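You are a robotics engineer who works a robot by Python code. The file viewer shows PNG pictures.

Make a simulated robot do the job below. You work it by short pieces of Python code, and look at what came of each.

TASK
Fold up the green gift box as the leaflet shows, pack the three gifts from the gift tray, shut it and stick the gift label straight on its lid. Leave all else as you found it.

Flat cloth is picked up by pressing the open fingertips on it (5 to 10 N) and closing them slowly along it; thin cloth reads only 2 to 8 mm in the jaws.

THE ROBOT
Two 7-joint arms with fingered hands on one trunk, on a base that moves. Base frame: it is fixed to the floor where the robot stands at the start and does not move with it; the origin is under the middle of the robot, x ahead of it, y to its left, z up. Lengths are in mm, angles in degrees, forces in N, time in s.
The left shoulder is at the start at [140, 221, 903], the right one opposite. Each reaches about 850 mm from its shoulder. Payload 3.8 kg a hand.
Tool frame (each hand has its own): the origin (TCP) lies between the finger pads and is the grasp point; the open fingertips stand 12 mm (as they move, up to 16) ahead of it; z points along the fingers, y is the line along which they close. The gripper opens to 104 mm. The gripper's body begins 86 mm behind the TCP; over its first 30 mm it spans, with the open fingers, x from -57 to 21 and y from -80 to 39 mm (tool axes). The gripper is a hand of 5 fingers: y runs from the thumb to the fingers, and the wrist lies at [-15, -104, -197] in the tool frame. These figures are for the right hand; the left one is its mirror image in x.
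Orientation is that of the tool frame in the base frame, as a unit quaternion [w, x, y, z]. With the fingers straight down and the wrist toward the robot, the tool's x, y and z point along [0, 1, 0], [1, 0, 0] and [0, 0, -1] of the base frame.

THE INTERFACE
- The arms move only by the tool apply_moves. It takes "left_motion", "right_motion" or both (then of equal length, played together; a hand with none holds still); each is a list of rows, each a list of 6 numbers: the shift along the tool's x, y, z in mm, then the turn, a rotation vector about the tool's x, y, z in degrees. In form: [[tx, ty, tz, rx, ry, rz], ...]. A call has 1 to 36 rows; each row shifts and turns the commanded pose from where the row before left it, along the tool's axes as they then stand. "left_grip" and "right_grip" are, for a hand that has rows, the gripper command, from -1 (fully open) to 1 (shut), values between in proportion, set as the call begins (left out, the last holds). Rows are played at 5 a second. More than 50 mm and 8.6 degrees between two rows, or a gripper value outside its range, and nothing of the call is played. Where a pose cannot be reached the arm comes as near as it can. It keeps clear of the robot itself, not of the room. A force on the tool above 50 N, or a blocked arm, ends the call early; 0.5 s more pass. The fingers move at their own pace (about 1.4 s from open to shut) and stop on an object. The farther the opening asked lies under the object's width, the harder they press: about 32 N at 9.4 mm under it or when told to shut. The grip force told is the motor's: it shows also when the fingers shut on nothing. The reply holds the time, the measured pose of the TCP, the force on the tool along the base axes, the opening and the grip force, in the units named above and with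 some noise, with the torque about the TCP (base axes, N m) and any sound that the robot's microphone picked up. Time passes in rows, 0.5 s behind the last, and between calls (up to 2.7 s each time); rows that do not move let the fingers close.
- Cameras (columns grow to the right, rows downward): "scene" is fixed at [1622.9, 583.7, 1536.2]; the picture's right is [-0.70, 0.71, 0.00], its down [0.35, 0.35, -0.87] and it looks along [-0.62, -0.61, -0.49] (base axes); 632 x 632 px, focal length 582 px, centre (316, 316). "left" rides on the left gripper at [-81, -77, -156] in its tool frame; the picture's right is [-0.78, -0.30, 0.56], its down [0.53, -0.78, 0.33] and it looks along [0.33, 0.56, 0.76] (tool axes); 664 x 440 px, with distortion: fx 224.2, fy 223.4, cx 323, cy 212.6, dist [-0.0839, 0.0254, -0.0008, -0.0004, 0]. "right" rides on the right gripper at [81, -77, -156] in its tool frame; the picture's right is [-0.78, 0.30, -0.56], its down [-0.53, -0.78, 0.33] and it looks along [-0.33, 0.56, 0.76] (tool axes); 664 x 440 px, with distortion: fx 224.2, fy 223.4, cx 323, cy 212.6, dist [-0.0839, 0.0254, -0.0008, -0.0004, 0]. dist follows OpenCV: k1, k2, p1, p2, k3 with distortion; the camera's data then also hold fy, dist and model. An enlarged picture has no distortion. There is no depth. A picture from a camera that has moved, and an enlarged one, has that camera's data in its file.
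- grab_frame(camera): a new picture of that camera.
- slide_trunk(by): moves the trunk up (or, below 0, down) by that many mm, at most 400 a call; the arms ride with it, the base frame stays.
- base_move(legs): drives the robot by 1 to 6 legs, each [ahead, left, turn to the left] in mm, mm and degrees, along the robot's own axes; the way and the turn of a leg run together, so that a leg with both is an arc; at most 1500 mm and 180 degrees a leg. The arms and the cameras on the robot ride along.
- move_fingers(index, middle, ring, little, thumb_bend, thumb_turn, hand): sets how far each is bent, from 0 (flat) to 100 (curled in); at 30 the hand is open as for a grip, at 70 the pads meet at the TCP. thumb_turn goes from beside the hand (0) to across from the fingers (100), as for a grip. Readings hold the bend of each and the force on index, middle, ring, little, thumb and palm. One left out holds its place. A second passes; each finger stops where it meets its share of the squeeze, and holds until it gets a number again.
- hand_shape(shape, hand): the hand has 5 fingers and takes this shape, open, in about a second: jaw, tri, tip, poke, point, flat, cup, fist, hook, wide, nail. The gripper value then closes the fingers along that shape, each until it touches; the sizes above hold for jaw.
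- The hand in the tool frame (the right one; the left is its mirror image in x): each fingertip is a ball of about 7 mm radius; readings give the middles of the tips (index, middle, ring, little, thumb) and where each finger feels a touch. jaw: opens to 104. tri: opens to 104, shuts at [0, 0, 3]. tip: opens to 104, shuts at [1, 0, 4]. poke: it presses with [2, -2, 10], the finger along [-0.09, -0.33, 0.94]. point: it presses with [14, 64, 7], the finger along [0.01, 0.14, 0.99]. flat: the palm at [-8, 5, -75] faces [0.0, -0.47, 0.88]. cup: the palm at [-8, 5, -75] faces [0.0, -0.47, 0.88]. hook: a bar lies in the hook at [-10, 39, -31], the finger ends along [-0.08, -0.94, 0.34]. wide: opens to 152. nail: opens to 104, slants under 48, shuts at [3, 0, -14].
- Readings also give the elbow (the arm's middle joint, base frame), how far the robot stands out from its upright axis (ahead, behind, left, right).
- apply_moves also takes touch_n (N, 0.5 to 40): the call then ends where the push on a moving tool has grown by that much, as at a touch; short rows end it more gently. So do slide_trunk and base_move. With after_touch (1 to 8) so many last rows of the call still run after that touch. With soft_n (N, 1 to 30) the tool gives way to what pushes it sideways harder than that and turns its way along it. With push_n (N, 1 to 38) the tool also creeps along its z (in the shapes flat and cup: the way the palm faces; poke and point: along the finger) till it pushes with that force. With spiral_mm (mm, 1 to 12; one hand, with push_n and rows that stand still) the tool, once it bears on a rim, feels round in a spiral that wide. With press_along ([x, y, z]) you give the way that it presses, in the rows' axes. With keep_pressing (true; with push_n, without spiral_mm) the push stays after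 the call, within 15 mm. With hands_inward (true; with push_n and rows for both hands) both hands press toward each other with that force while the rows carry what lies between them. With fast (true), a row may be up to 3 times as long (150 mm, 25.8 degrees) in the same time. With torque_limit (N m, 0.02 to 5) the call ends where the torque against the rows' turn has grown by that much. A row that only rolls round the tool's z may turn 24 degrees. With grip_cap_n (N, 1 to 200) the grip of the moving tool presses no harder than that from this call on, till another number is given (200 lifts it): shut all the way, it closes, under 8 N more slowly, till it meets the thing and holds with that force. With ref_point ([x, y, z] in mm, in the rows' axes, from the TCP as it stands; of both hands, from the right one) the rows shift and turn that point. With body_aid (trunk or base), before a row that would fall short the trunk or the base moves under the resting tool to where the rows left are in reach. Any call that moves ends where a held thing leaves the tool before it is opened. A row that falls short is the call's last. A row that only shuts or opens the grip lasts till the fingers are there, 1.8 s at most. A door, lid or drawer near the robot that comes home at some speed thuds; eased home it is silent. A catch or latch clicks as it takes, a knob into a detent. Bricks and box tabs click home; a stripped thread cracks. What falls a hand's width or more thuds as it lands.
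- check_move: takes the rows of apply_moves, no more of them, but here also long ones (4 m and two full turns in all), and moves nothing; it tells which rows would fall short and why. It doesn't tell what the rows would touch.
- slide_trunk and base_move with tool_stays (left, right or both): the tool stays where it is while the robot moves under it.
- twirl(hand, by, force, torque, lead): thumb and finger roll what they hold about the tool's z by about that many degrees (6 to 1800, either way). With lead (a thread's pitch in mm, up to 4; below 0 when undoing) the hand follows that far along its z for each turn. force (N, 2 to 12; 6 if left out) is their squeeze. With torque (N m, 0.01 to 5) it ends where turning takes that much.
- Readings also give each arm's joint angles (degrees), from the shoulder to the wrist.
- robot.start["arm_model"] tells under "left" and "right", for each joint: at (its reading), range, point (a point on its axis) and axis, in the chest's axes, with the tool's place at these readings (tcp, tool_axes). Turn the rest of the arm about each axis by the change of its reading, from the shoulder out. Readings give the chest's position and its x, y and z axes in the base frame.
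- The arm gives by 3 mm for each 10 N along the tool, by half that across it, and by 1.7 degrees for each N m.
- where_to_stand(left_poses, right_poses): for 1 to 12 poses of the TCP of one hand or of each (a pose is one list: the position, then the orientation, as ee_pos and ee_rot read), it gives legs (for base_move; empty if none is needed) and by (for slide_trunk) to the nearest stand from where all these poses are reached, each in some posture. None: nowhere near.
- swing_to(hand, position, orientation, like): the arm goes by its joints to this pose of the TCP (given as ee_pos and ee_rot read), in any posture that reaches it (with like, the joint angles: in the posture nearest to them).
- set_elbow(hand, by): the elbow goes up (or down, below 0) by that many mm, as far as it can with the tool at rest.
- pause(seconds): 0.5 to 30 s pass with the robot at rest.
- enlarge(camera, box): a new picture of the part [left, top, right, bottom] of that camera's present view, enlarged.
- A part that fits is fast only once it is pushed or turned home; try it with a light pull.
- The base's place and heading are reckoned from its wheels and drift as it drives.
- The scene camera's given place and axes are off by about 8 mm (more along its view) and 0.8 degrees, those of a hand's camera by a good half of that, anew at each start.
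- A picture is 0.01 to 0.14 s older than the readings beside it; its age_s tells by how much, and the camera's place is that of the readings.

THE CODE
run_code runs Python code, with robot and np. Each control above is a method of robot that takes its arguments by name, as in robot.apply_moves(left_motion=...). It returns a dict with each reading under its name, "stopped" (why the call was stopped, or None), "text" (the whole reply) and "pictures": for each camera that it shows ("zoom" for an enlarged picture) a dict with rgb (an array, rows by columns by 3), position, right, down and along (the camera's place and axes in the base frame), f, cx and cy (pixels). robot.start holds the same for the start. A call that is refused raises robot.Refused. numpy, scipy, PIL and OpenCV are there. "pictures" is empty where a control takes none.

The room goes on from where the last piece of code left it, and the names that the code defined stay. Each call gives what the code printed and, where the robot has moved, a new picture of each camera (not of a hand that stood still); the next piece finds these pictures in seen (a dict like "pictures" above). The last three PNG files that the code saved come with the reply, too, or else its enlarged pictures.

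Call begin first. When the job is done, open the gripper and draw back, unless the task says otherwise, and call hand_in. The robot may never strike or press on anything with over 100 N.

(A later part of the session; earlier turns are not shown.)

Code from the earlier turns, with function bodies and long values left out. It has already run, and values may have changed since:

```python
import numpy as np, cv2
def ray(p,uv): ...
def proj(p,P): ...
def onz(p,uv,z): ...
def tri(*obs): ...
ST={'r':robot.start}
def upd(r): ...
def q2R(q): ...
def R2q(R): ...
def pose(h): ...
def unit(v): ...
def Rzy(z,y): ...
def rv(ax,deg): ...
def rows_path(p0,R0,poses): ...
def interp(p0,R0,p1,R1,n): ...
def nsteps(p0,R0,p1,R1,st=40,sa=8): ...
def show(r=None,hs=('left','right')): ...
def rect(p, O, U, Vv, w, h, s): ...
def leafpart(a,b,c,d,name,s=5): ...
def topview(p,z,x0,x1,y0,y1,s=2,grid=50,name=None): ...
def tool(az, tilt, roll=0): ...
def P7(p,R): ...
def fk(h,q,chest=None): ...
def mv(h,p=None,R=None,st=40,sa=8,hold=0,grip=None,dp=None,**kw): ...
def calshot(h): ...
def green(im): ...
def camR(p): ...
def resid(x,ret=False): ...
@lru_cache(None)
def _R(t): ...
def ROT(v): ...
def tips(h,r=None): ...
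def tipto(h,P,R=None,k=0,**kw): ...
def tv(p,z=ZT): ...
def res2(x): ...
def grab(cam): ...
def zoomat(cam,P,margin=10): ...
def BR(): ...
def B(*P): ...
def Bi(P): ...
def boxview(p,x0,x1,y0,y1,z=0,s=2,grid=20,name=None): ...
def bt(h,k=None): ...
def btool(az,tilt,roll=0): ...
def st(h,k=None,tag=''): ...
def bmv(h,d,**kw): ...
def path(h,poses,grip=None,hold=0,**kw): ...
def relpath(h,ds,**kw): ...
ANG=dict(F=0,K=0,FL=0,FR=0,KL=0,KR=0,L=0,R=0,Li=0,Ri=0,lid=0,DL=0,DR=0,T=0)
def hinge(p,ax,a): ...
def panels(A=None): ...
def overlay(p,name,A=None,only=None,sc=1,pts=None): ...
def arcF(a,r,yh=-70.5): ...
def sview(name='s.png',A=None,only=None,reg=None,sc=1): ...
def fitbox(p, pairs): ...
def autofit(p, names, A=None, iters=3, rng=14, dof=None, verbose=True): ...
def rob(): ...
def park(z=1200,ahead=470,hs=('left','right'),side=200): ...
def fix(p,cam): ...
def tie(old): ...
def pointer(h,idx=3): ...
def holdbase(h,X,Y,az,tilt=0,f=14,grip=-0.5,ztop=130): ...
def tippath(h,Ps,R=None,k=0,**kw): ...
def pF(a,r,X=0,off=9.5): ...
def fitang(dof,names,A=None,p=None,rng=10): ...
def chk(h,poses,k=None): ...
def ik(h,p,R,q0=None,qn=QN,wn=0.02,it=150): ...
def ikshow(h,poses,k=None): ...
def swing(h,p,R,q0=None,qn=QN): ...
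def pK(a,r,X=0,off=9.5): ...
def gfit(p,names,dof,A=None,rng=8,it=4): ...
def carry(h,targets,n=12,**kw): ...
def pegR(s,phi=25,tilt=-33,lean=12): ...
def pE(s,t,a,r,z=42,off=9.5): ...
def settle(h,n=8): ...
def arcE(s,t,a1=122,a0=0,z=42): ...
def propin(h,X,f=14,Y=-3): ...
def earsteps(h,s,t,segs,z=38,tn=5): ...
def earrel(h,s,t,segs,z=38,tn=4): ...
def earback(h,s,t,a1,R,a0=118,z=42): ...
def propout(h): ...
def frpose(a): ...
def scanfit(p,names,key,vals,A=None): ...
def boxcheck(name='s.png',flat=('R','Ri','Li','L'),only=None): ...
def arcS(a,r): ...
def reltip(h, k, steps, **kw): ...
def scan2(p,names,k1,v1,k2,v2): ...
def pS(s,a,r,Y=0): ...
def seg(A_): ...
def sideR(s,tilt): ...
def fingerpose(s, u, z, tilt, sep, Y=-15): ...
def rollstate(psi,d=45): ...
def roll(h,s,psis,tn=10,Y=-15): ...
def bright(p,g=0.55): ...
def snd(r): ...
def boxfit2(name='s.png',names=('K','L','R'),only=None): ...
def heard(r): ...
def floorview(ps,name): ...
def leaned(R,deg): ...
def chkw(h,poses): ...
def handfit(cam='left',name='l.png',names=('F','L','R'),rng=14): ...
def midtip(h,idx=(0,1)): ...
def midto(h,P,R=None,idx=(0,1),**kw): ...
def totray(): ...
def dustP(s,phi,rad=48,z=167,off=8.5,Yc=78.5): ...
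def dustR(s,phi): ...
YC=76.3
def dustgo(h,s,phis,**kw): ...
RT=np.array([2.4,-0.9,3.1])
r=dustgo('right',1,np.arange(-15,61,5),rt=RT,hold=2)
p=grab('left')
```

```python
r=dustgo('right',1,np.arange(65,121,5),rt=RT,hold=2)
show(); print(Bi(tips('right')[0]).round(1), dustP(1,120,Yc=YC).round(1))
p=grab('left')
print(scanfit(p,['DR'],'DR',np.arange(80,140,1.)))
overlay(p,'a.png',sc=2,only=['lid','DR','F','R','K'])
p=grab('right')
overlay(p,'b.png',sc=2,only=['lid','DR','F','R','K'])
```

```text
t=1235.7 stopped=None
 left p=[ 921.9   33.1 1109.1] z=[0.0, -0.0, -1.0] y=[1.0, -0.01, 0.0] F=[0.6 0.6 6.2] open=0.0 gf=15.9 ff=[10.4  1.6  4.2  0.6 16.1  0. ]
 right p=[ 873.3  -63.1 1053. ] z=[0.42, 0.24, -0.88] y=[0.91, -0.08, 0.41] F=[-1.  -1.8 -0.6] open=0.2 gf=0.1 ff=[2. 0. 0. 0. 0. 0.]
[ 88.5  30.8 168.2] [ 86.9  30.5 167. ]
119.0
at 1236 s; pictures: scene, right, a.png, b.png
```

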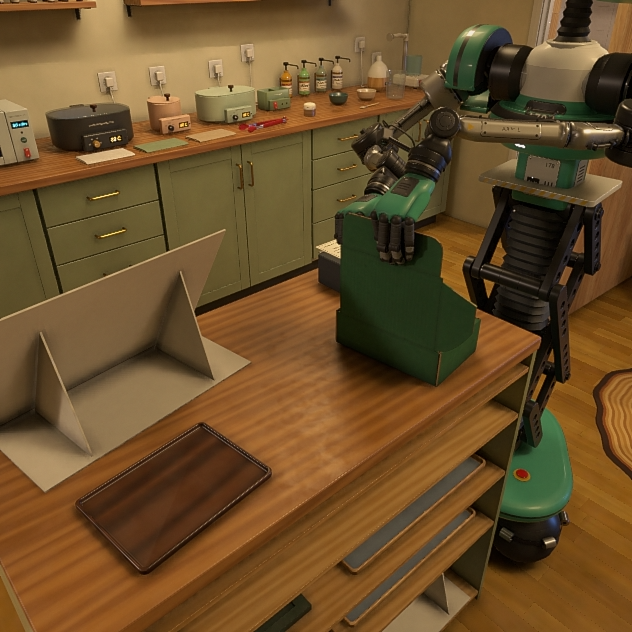

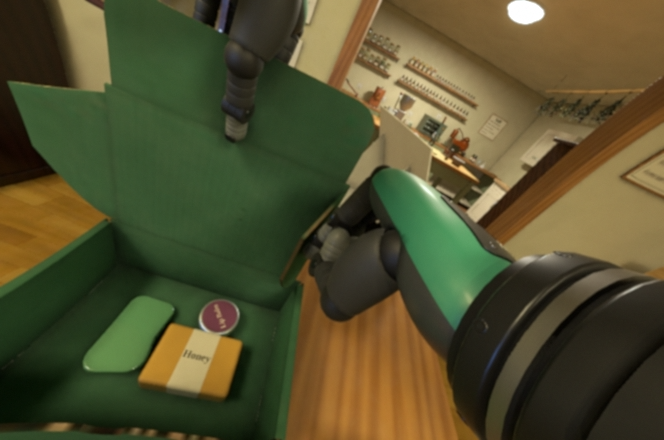

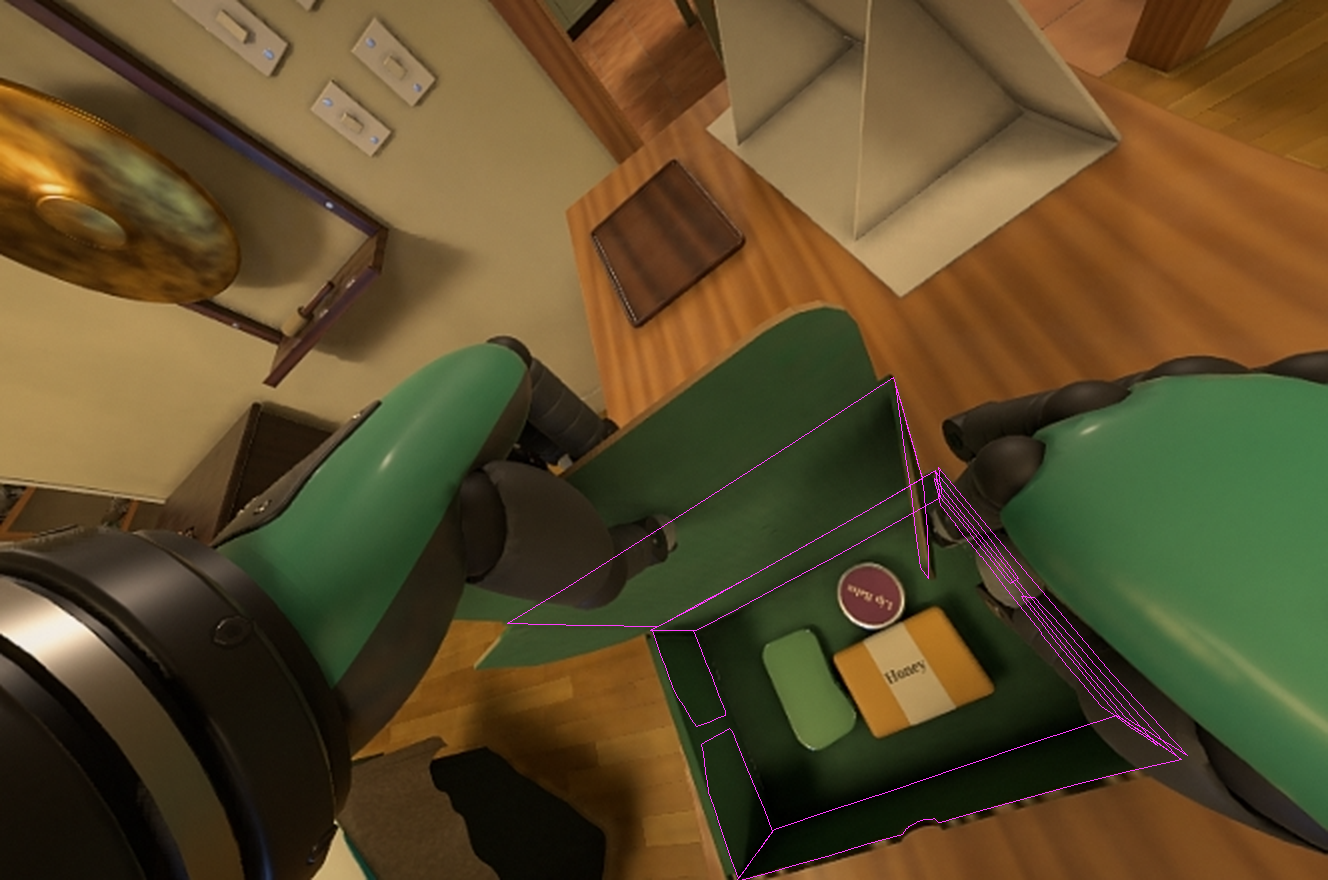

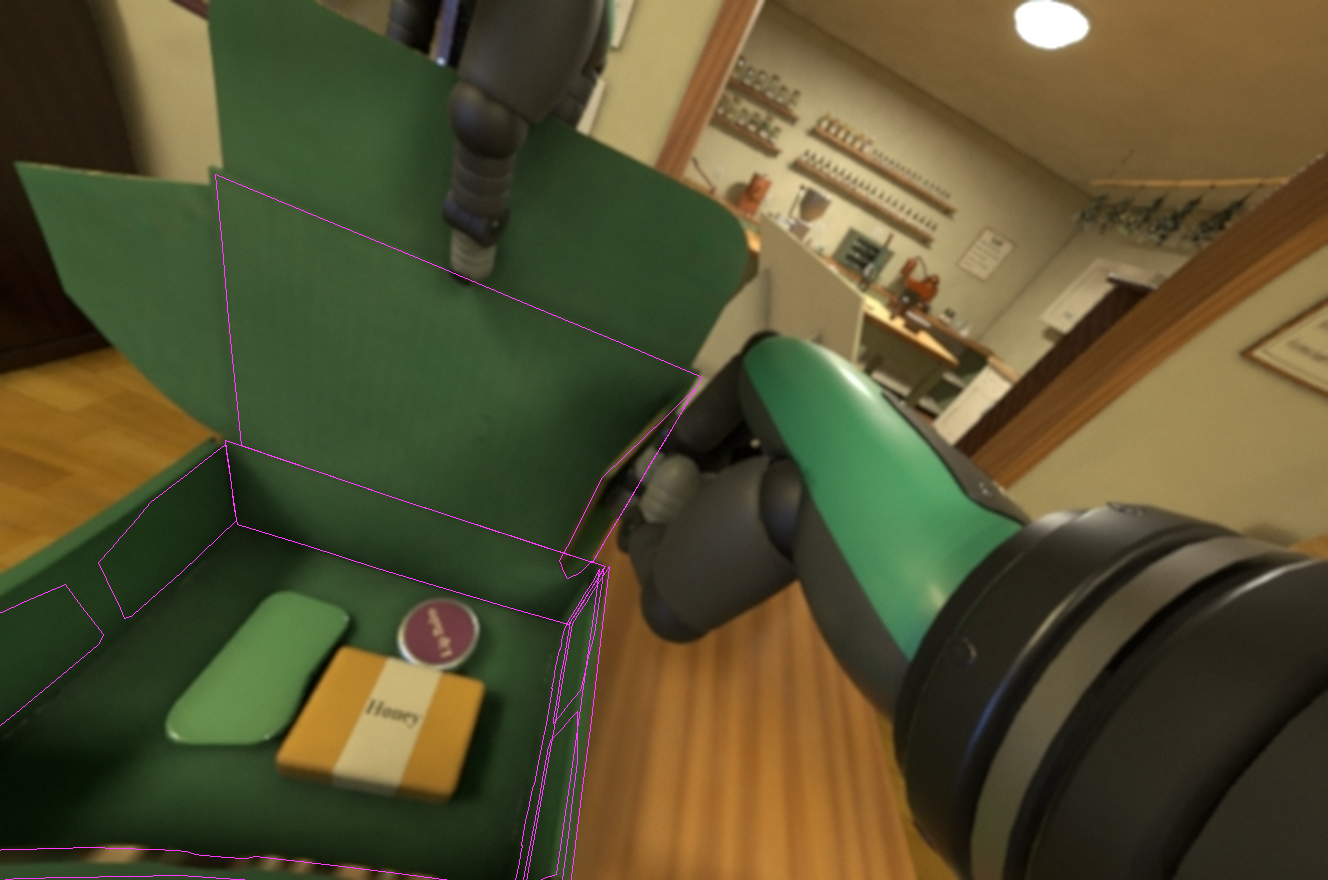

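```python
r=dustgo('right',1,np.arange(115,64,-5),rt=RT,hold=4)
show()
z=zoomat('left',np.array([B(60,0,60),B(150,80,60),B(60,80,215),B(150,0,215),B(110,-75,73)]))
print(scanfit(z,['DR'],'DR',np.arange(70,110,0.5)))
overlay(z,'a.png',sc=2,only=['lid','DR','F','R','K'])
p=grab('right')
overlay(p,'b.png',sc=2,only=['lid','DR','F','R','K'])
```

```text
t=1239.5 stopped=None
 left p=[ 921.3   32.6 1109.4] z=[0.0, -0.01, -1.0] y=[1.0, -0.01, 0.0] F=[-0.2  0.4  5. ] open=0.0 gf=16.1 ff=[11.4  2.2  2.5  0.2 16.4  0.1]
 right p=[ 882.5 -105.8 1048.7] z=[0.21, 0.26, -0.94] y=[0.98, -0.02, 0.21] F=[-0.3  0.  -0.8] open=0.2 gf=0.0 ff=[0.  0.  0.  0.  0.1 0. ]
80.0
at 1240 s; pictures: scene, right, a.png, b.png
```

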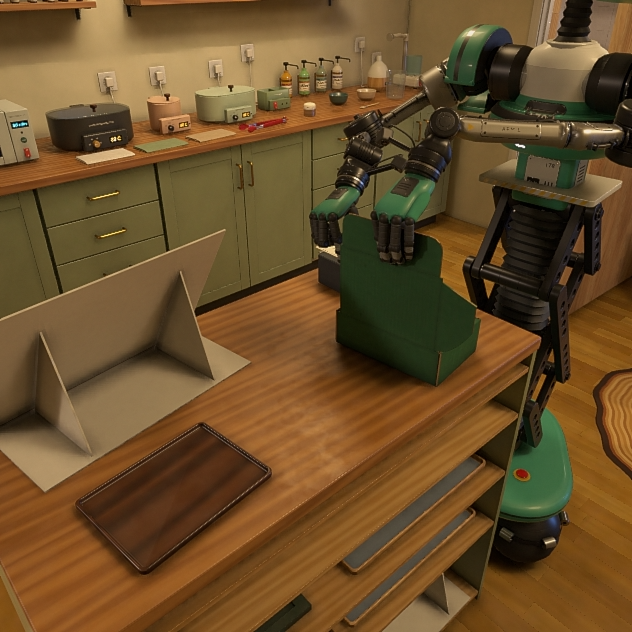

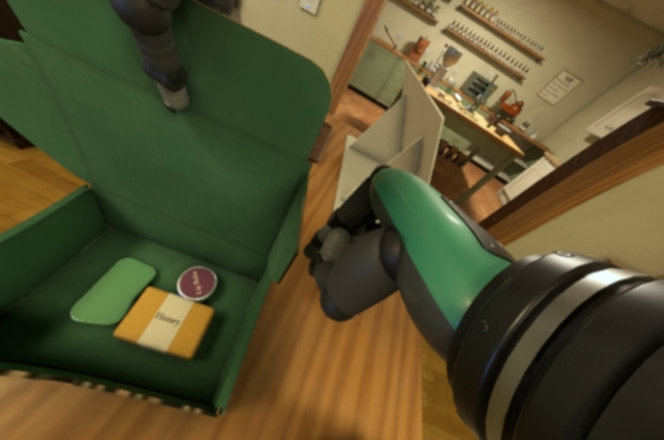

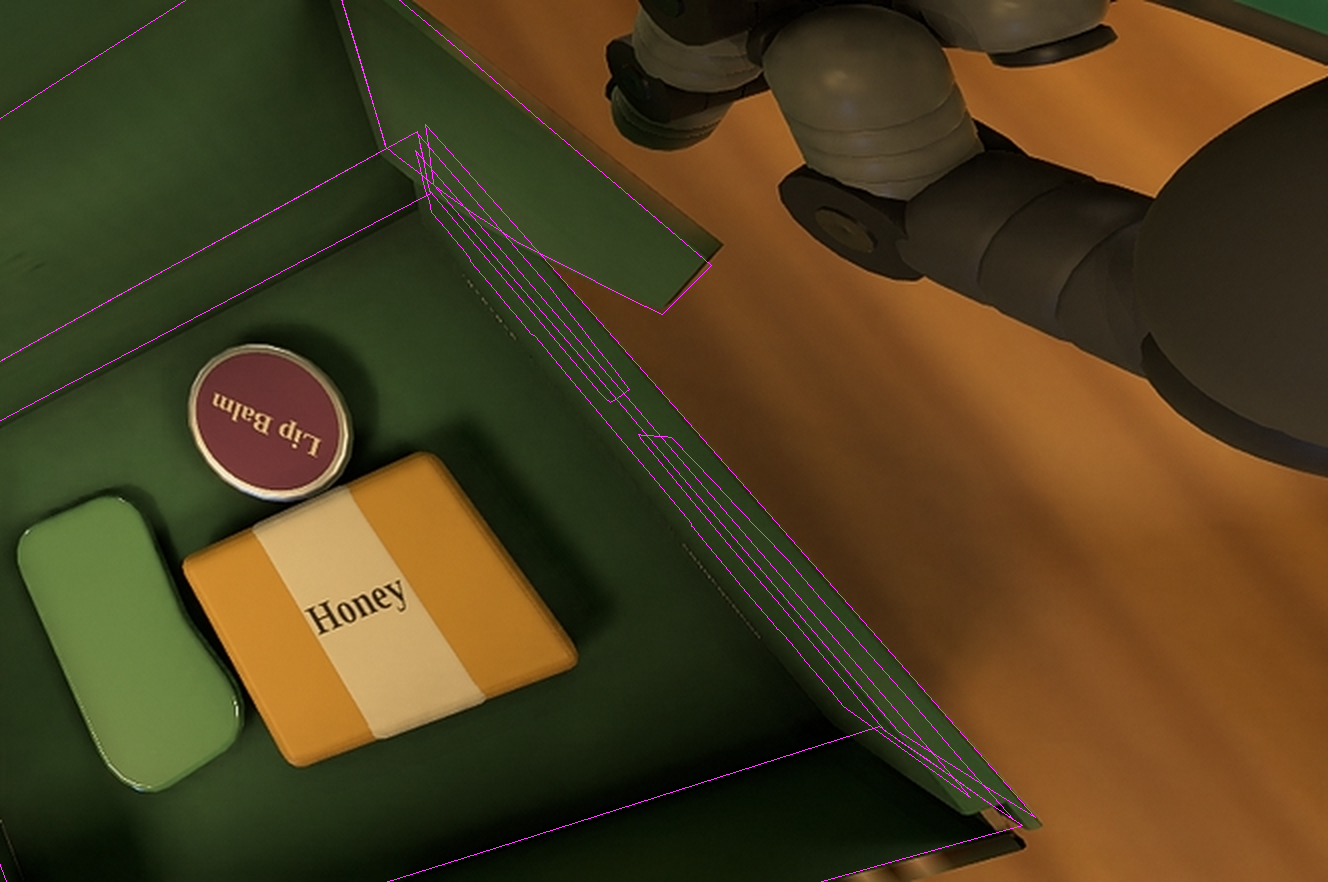

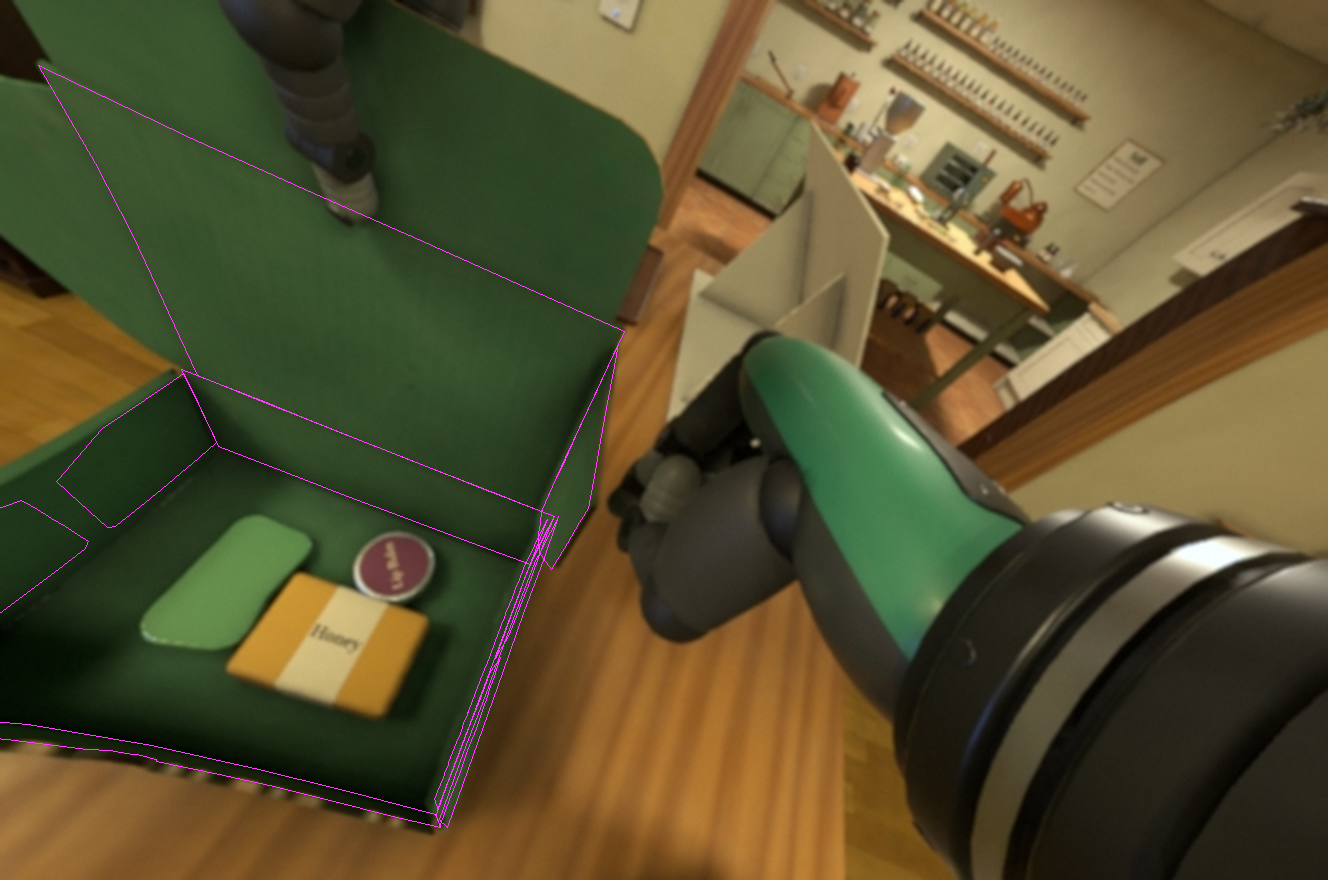

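```python
r=dustgo('right',1,list(np.arange(70,131,6))+[133],rt=RT,hold=5)
show(hs=('right',)); print(Bi(tips('right')[0]).round(1))
p=grab('left')
print(scanfit(p,['DR'],'DR',np.arange(110,145,1.)))
overlay(p,'b.png',sc=2,only=['lid','DR','F','R','K'])
r=dustgo('right',1,np.arange(126,64,-6),rt=RT,hold=4)
for i in range(2):
    z=zoomat('left',np.array([B(60,0,60),B(150,80,60),B(60,80,215),B(150,0,215),B(110,-75,73)]))
    print(scanfit(z,['DR'],'DR',np.arange(70,110,0.5)))
    if i==0: upd(robot.pause(seconds=8))
overlay(z,'a.png',sc=2,only=['lid','DR','F','R','K'])
```

```text
t=1243.4 stopped=None
 right p=[ 874.8  -52.6 1053.7] z=[0.42, 0.25, -0.88] y=[0.91, -0.08, 0.41] F=[-1.3 -0.8  0.9] open=0.2 gf=0.0 ff=[2.1 0.  0.  0.  0.  0. ]
[ 78.2  33.3 168.9]
113.0
93.0
94.0
at 1255 s; pictures: scene, right, b.png, a.png
```

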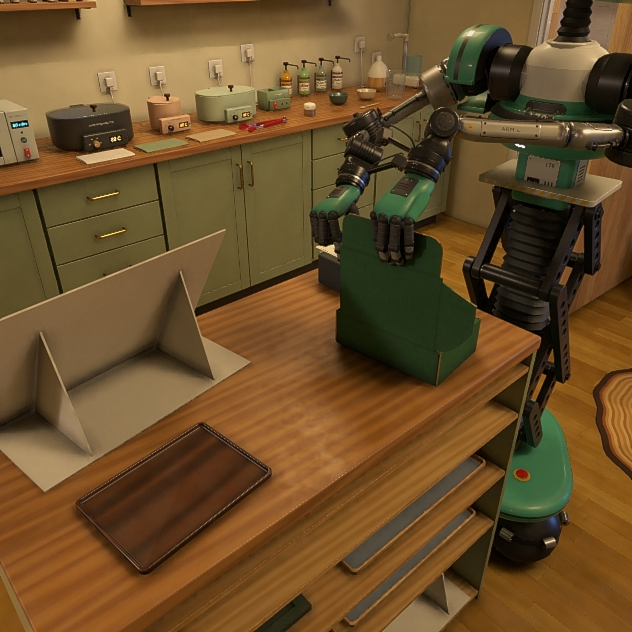

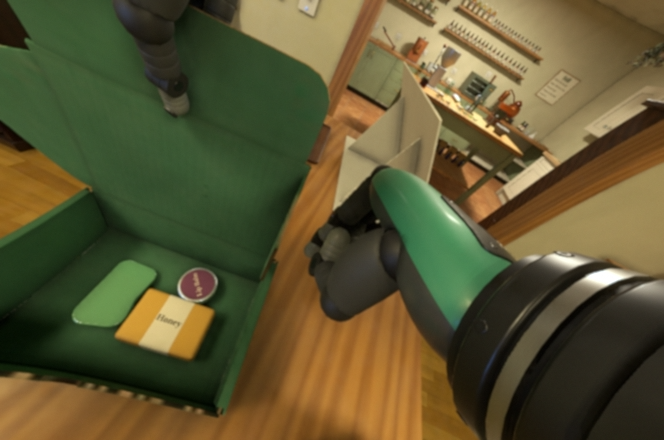

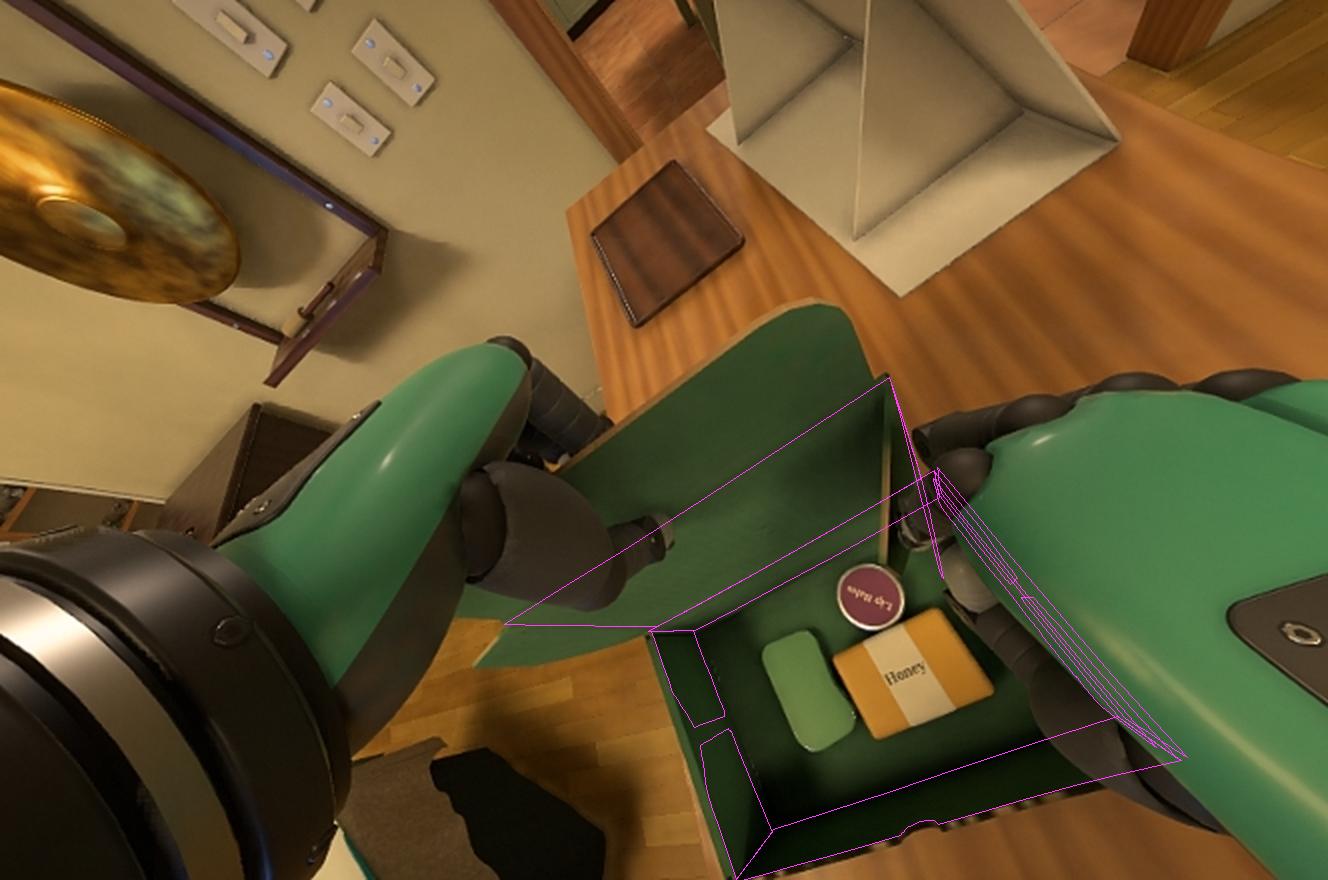

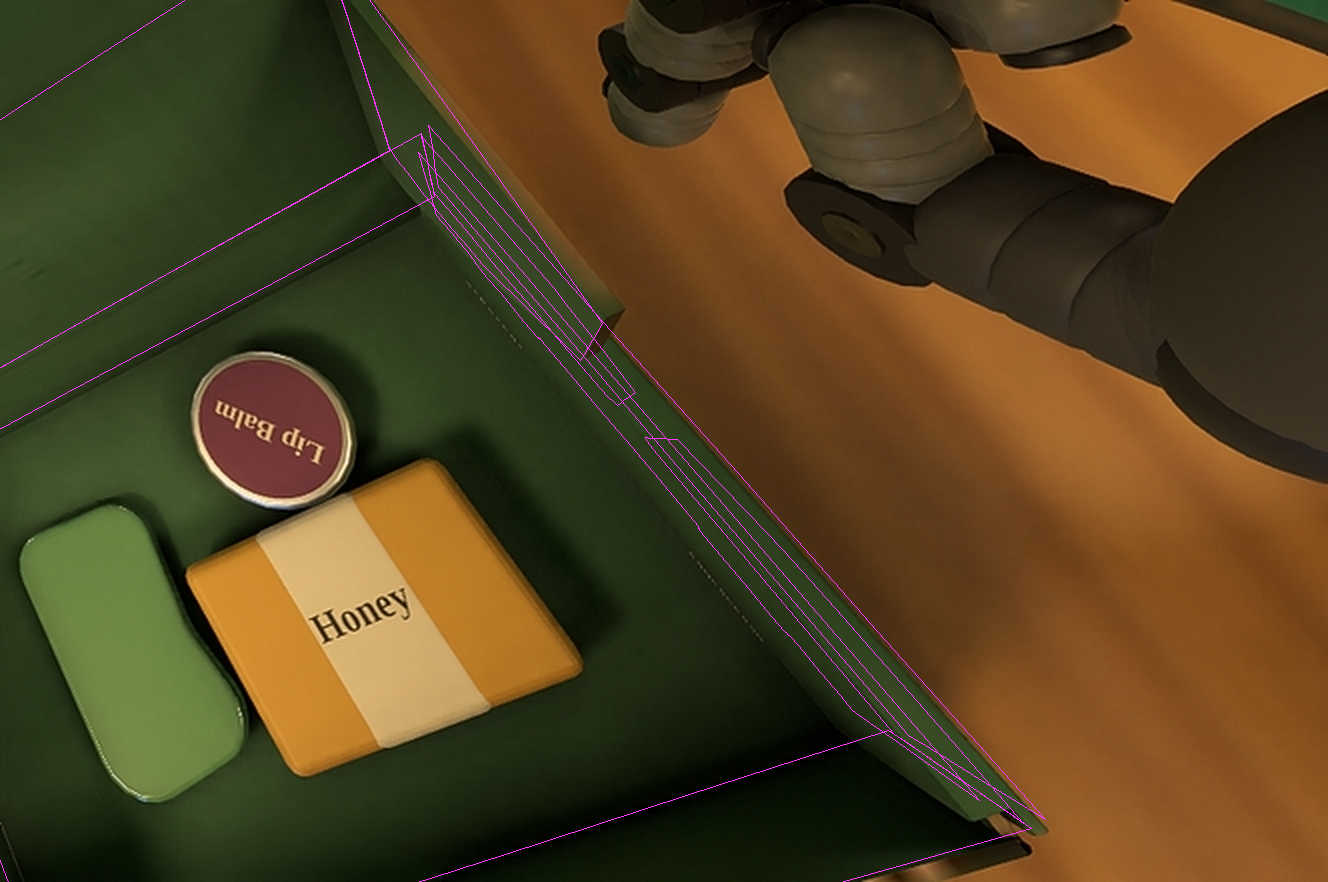

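```python
ANG['DR']=93
r=tipto('right',B(165,40,175),dustR(1,60),k=0,st=15)
r=tipto('right',B(200,20,340),btool(90,5),k=0,st=30)
r=robot.apply_moves(left_motion=[[0,0,0,0,0,0]]*6,left_grip=0.0);upd(r)
show(hs=('left',))
r=mv('left',dp=np.array([0,0,105.]),st=12,touch_n=3)
show(hs=('left',))
r=mv('left',B(-170,-20,340),btool(90,8),st=30,hold=1)
r=robot.hand_shape(shape='poke',hand='left');upd(r)
r=robot.hand_shape(shape='jaw',hand='right');upd(r)
handfit(names=('F','L','R','K'),rng=16)
p=grab('left')
print(scanfit(p,['T','lid','DL'],'lid',np.arange(-8,8,0.5)))
overlay(p,'a.png',sc=2,only=['lid','DR','DL','T','F','R','K'])
sview('b.png',only=['lid','T','DR','DL','K','L'])
```

```text
t=1260.1 stopped=None
 left p=[ 921.5   32.6 1104.8] z=[-0.0, -0.0, -1.0] y=[1.0, -0.01, 0.0] F=[-0.5  0.9  0.4] open=52.1 gf=0.0 ff=[0.1 0.  0.  0.1 0.1 0. ]
t=1265.6 stopped=None
 left p=[ 921.3   33.1 1210.6] z=[-0.0, -0.0, -1.0] y=[1.0, -0.01, 0.0] F=[-0.1 -0.2 -0.3] open=52.1 gf=0.0 ff=[0.1 0.  0.1 0.  0.1 0. ]
fit [838.4  31.6 -87.1] n 119 med 1.32
0.0
at 1274 s; pictures: scene, right, left, l.png, a.png, b.png
```

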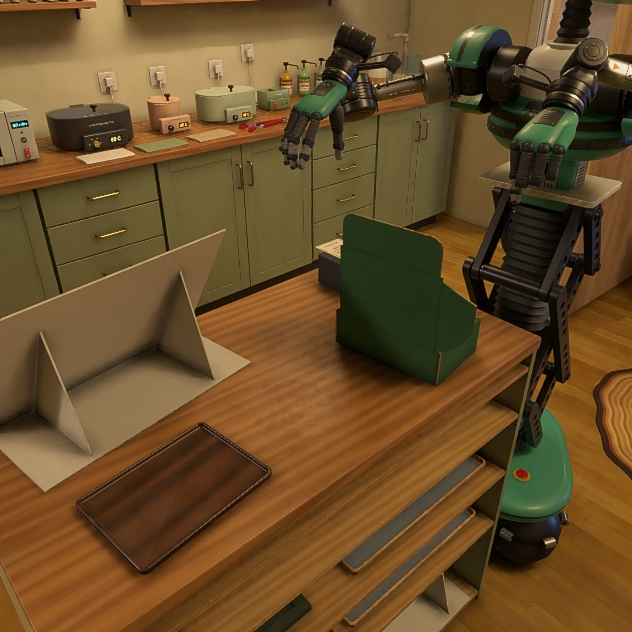

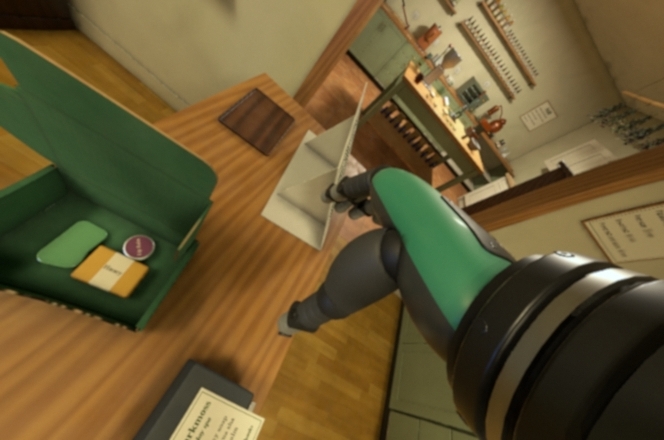

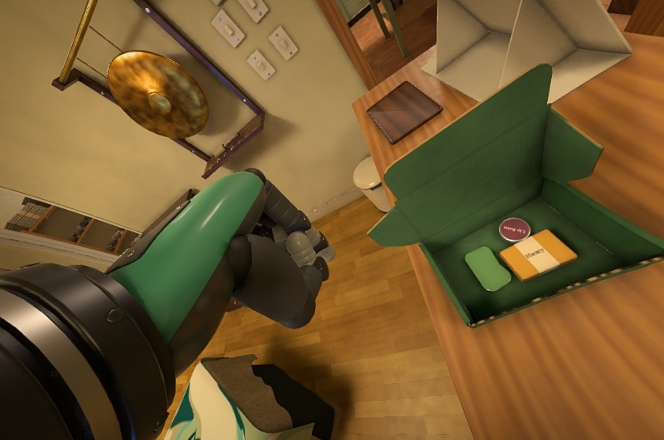

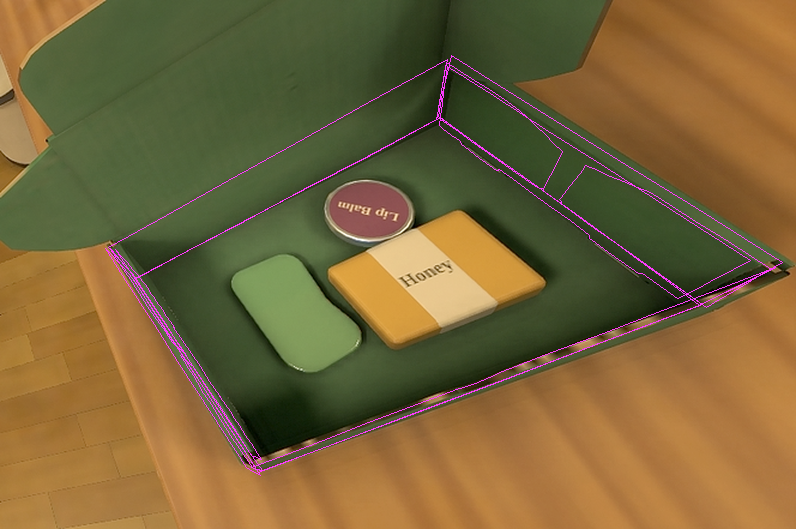

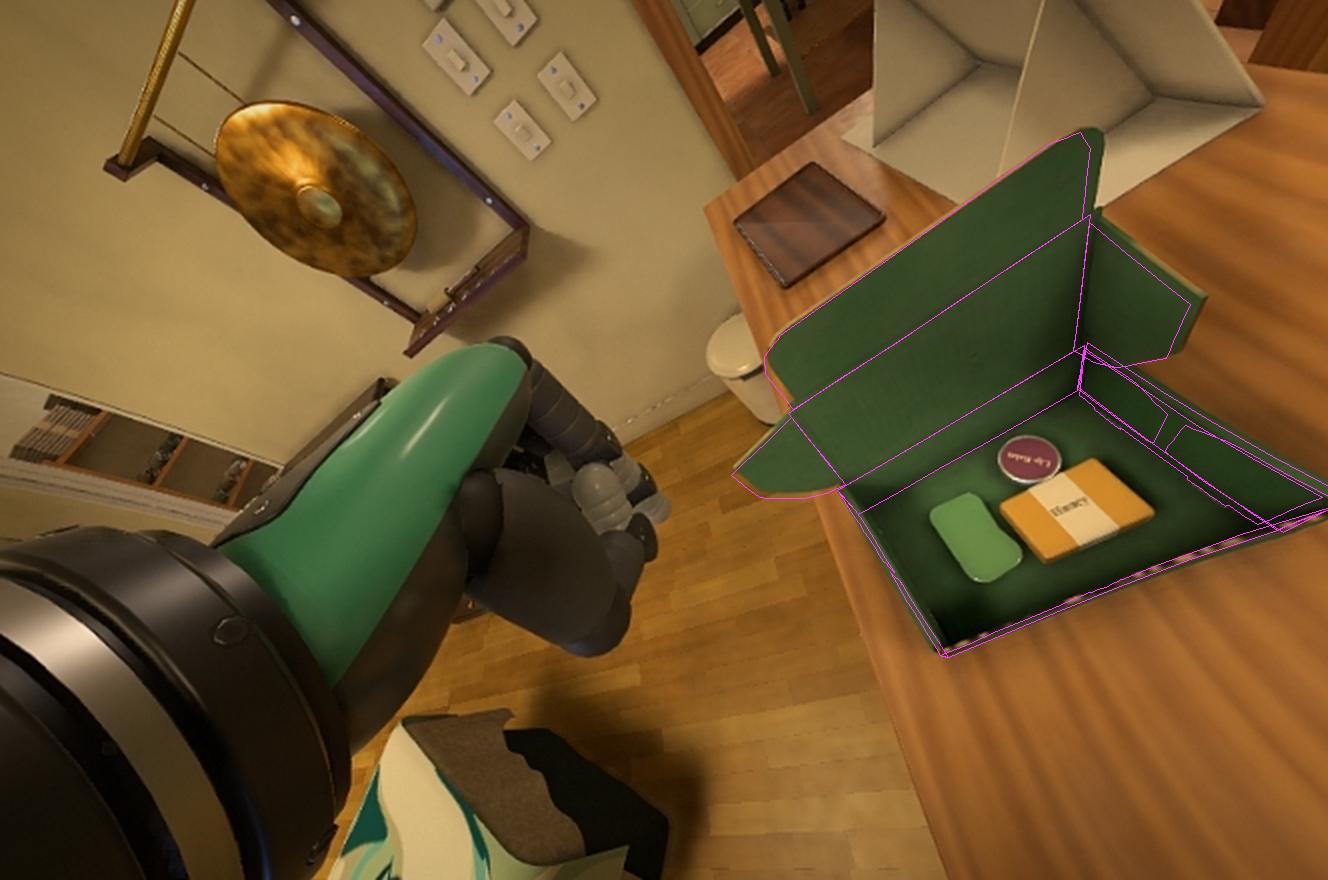

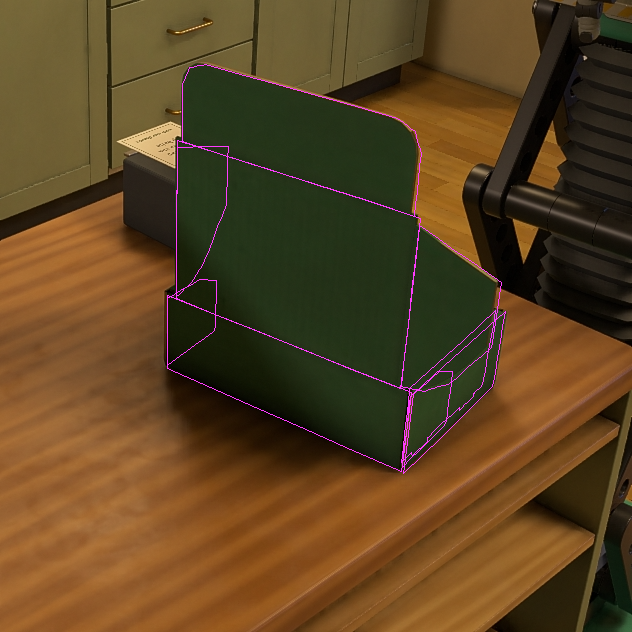

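```python
r=mv('right',B(0,78,325),btool(90,0),st=25,grip=0.0,hold=2)
show(hs=('right',)); print(ST['r']['right_joint angles'])
r=mv('right',B(0,78,227),btool(90,0),st=5,touch_n=2.5,hold=1)
show(hs=('right',)); print(np.round([Bi(t) for t in tips('right')],1))
if r['stopped'] is None:
    r=robot.apply_moves(right_motion=[[0,0,0,0,0,0]]*7,right_grip=1,grip_cap_n=16);upd(r)
    r=robot.apply_moves(right_motion=[[0,0,0,0,0,0]]*6,push_n=6,keep_pressing=True);upd(r)
    show(hs=('right',)); print(np.round([Bi(t) for t in tips('right')],1))
r=tipto('left',B(-190,40,290),dustR(-1,0),k=0,st=25,hold=2)
handfit(names=('F','L','R','K'),rng=16)
p=grab('left')
print(scanfit(p,['DL','lid'],'lid',np.arange(-8,8,0.5)))
overlay(p,'a.png',sc=2,only=['lid','DR','DL','T','F','R','K'])
sview('b.png',only=['lid','T','DR','DL','K','L'])
```

```text
t=1278.8 stopped=None
 right p=[ 916.4   33.7 1206.6] z=[-0.0, -0.0, -1.0] y=[1.0, 0.05, -0.0] F=[-0.2 -0.5 -0.6] open=51.9 gf=0.0 ff=[0.  0.1 0.  0.  0.  0. ]
[82.6, 7.4, -59.1, 64.2, 42.3, -85.7, 42.3]
t=1283.3 stopped=None
 right p=[ 917.5   35.9 1109.5] z=[0.0, 0.0, -1.0] y=[1.0, 0.05, 0.0] F=[ 0.  -1.2 -0.4] open=51.9 gf=0.0 ff=[0.1 0.  0.  0.  0.  0. ]
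[[ -6.7 113.1 223.1]
 [ 10.3 112.7 223.3]
 [ 27.  112.8 227.1]
 [ 42.8 114.2 238.8]
 [ -0.3  45.5 223.8]]
t=1288.1 stopped=None
 right p=[ 917.5   37.3 1107.7] z=[0.01, 0.0, -1.0] y=[1.0, 0.06, 0.01] F=[ 0.5 -0.6  5.3] open=0.0 gf=16.1 ff=[ 8.   5.2  2.4  0.3 16.   0.1]
[[ -5.2  83.2 221.3]
 [  9.4  82.6 221.8]
 [ 26.1  81.3 224.8]
 [ 40.8  79.6 237.5]
 [ -2.   69.9 221.2]]
fit [837.5  36.7 -91.8] n 98 med 1.4
-1.5
at 1290 s; pictures: scene, right, left, l.png, a.png, b.png
```

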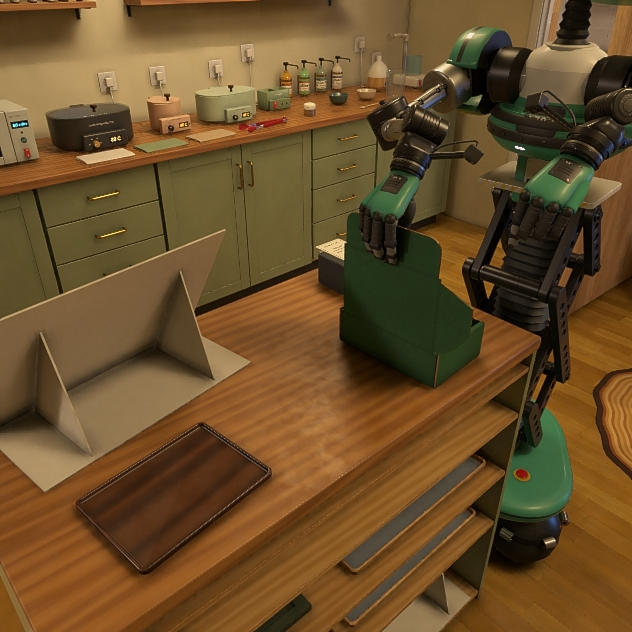

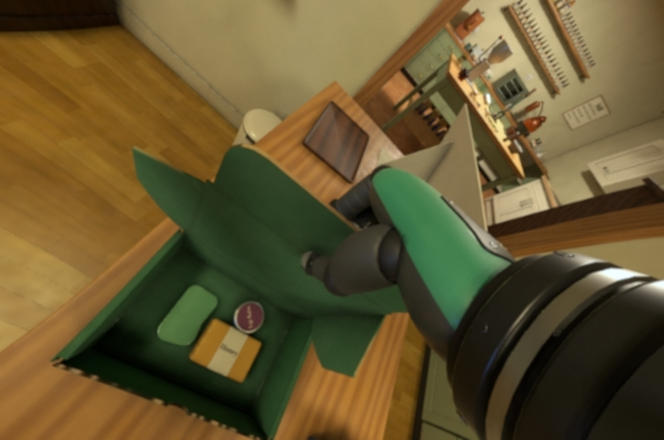

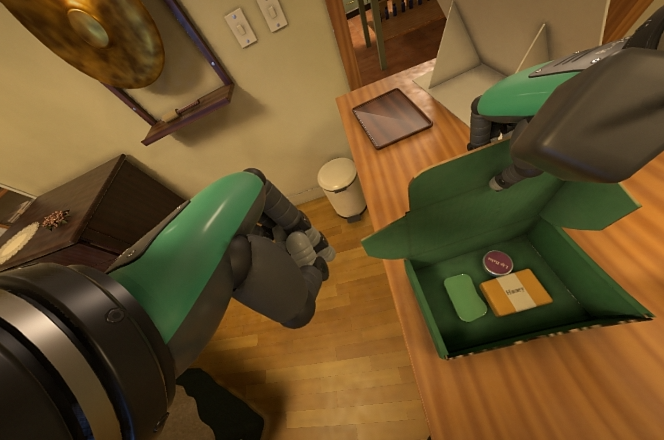

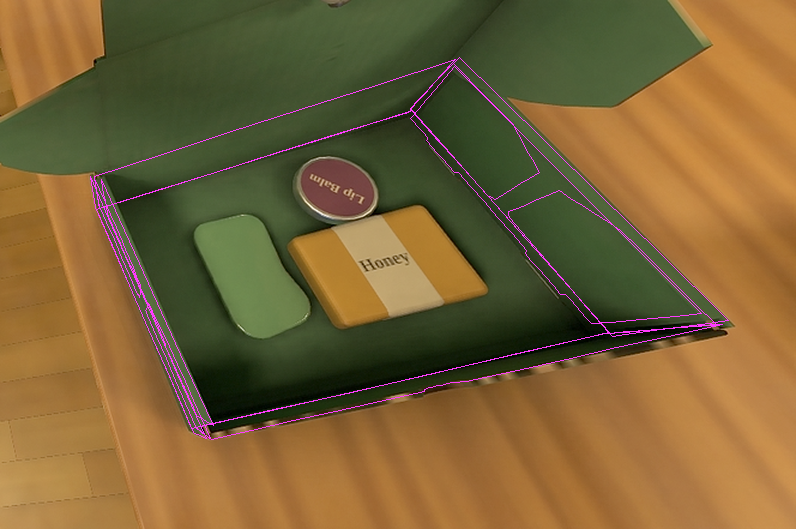

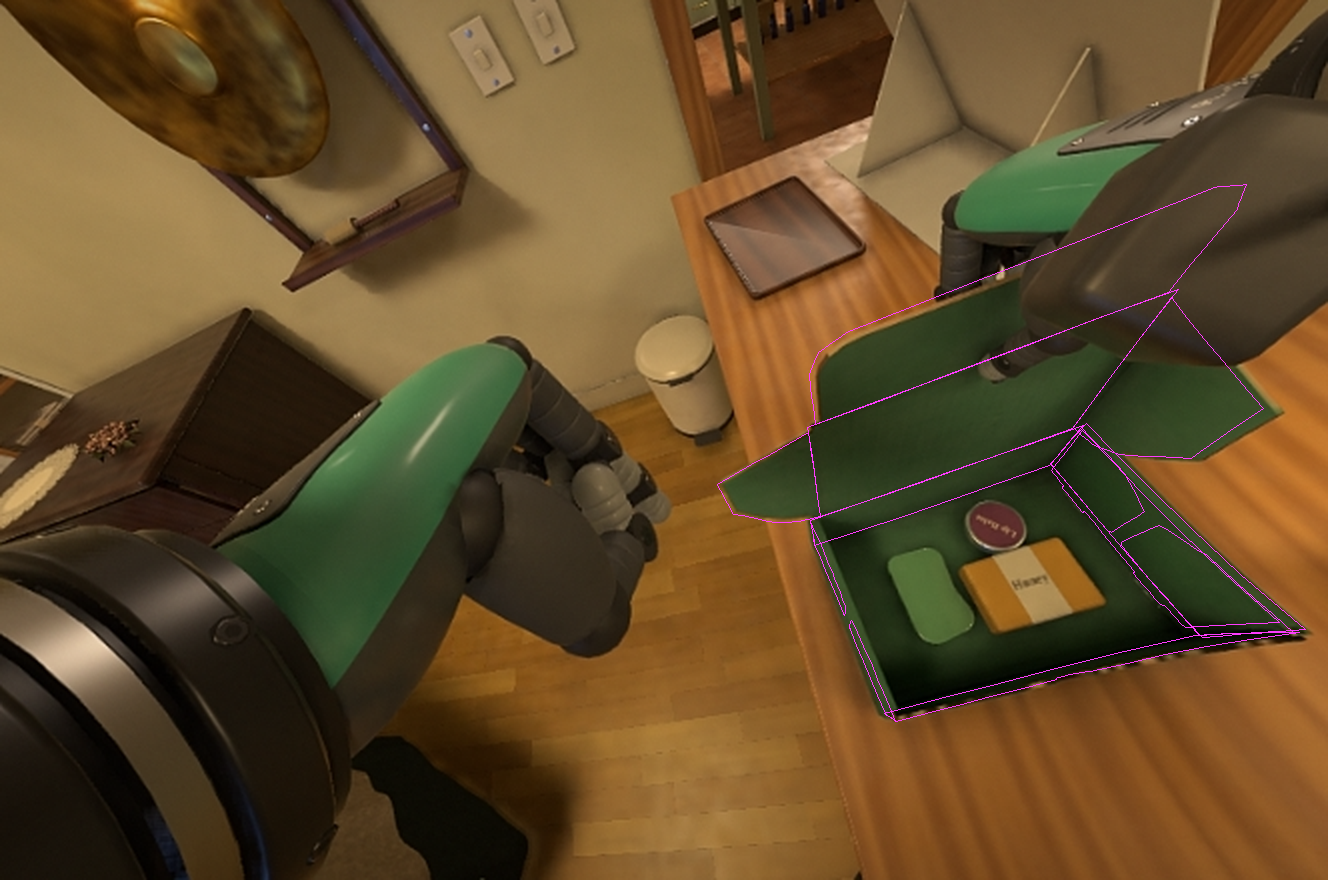

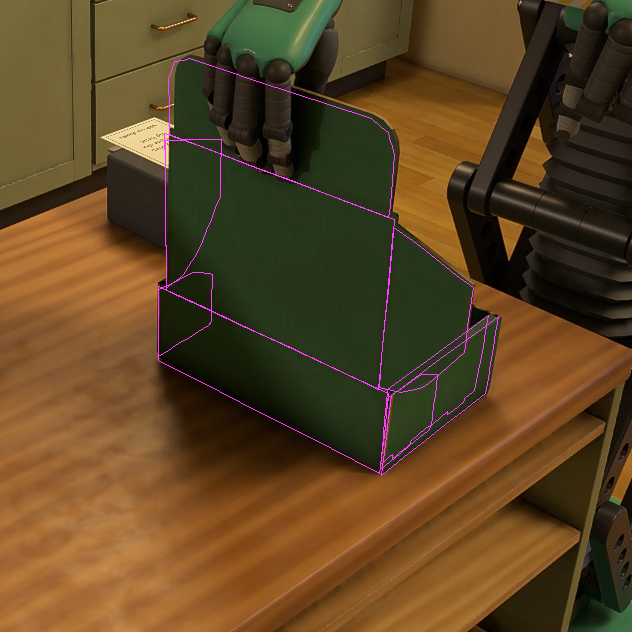

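```python
ANG['lid']=-1.0; YC=77.3
def dustgo(h,s,phis,rt,**kw):
    poses=[]
    for f in phis:
        R=dustR(s,f); P=B(*dustP(s,f,Yc=YC,z=np.interp(f,[0,50],[173,167])))
        poses.append((P-R@rt,R))
    return path(h,poses,**kw)
LT=np.array(ST['r']['left_fingertips'][0]); print(LT)
tipto('left',B(-165,112,250),dustR(-1,0),k=0,st=25)
r=tipto('left',B(*dustP(-1,-15,Yc=YC,z=174)),dustR(-1,0),k=0,st=10,hold=1)
show()
r=dustgo('left',-1,np.arange(-10,61,5),rt=LT,hold=1)
show(); print(Bi(tips('left')[0]).round(1), dustP(-1,60,Yc=YC).round(1))
if ST['r']['left_finger forces'][0]>1:
    r=dustgo('left',-1,np.arange(65,121,5),rt=LT,hold=2)
    show(); print(Bi(tips('left')[0]).round(1), dustP(-1,120,Yc=YC).round(1))
p=grab('left')
print(scanfit(p,['DL'],'DL',np.arange(105,135,1.)))
overlay(p,'a.png',sc=2,only=['lid','DL','F','L','K'])
p=grab('right')
overlay(p,'b.png',sc=2,only=['lid','DL','F','L','K'])
```

```text
[-3.8  1.4  3.5]
t=1294.1 stopped=None
 left p=[ 941.2  184.  1059.3] z=[0.05, -0.26, -0.97] y=[1.0, -0.02, 0.06] F=[-0.3 -0.4  0.2] open=0.0 gf=0.1 ff=[0.1 0.  0.  0.  0.  0.1]
 right p=[ 917.6   36.9 1107.6] z=[0.01, 0.0, -1.0] y=[1.0, 0.06, 0.01] F=[ 1.1 -1.2  6.7] open=0.0 gf=16.2 ff=[ 7.8  4.9  2.7  0.3 15.3  0.1]
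t=1297.5 stopped=None
 left p=[ 880.4  174.7 1051.2] z=[0.19, -0.26, -0.95] y=[0.98, 0.02, 0.19] F=[2.4 1.2 0.5] open=0.0 gf=0.0 ff=[2.  0.1 0.1 0.  0.1 0. ]
 right p=[ 917.2   37.1 1107.6] z=[0.01, 0.0, -1.0] y=[1.0, 0.06, 0.01] F=[-0.5 -1.5  7.2] open=0.0 gf=15.9 ff=[ 6.6  4.7  2.7  0.2 15.4  0. ]
[-136.5   36.8  167.2] [-134.9   40.   167. ]
t=1300.3 stopped=None
 left p=[ 868.2  127.6 1052.5] z=[0.41, -0.25, -0.88] y=[0.91, 0.08, 0.4] F=[-0.8  1.5  0.3] open=0.0 gf=0.0 ff=[2.  0.1 0.1 0.  0.  0.1]
 right p=[ 917.6   37.1 1107.6] z=[0.01, 0.0, -1.0] y=[1.0, 0.06, 0.01] F=[ 1.4 -0.9  6.4] open=0.0 gf=15.9 ff=[ 6.8  5.1  3.   0.4 14.7  0. ]
[-89.8  30.5 168.5] [-86.9  31.5 167. ]
118.0
at 1300 s; pictures: scene, left, a.png, b.png
```

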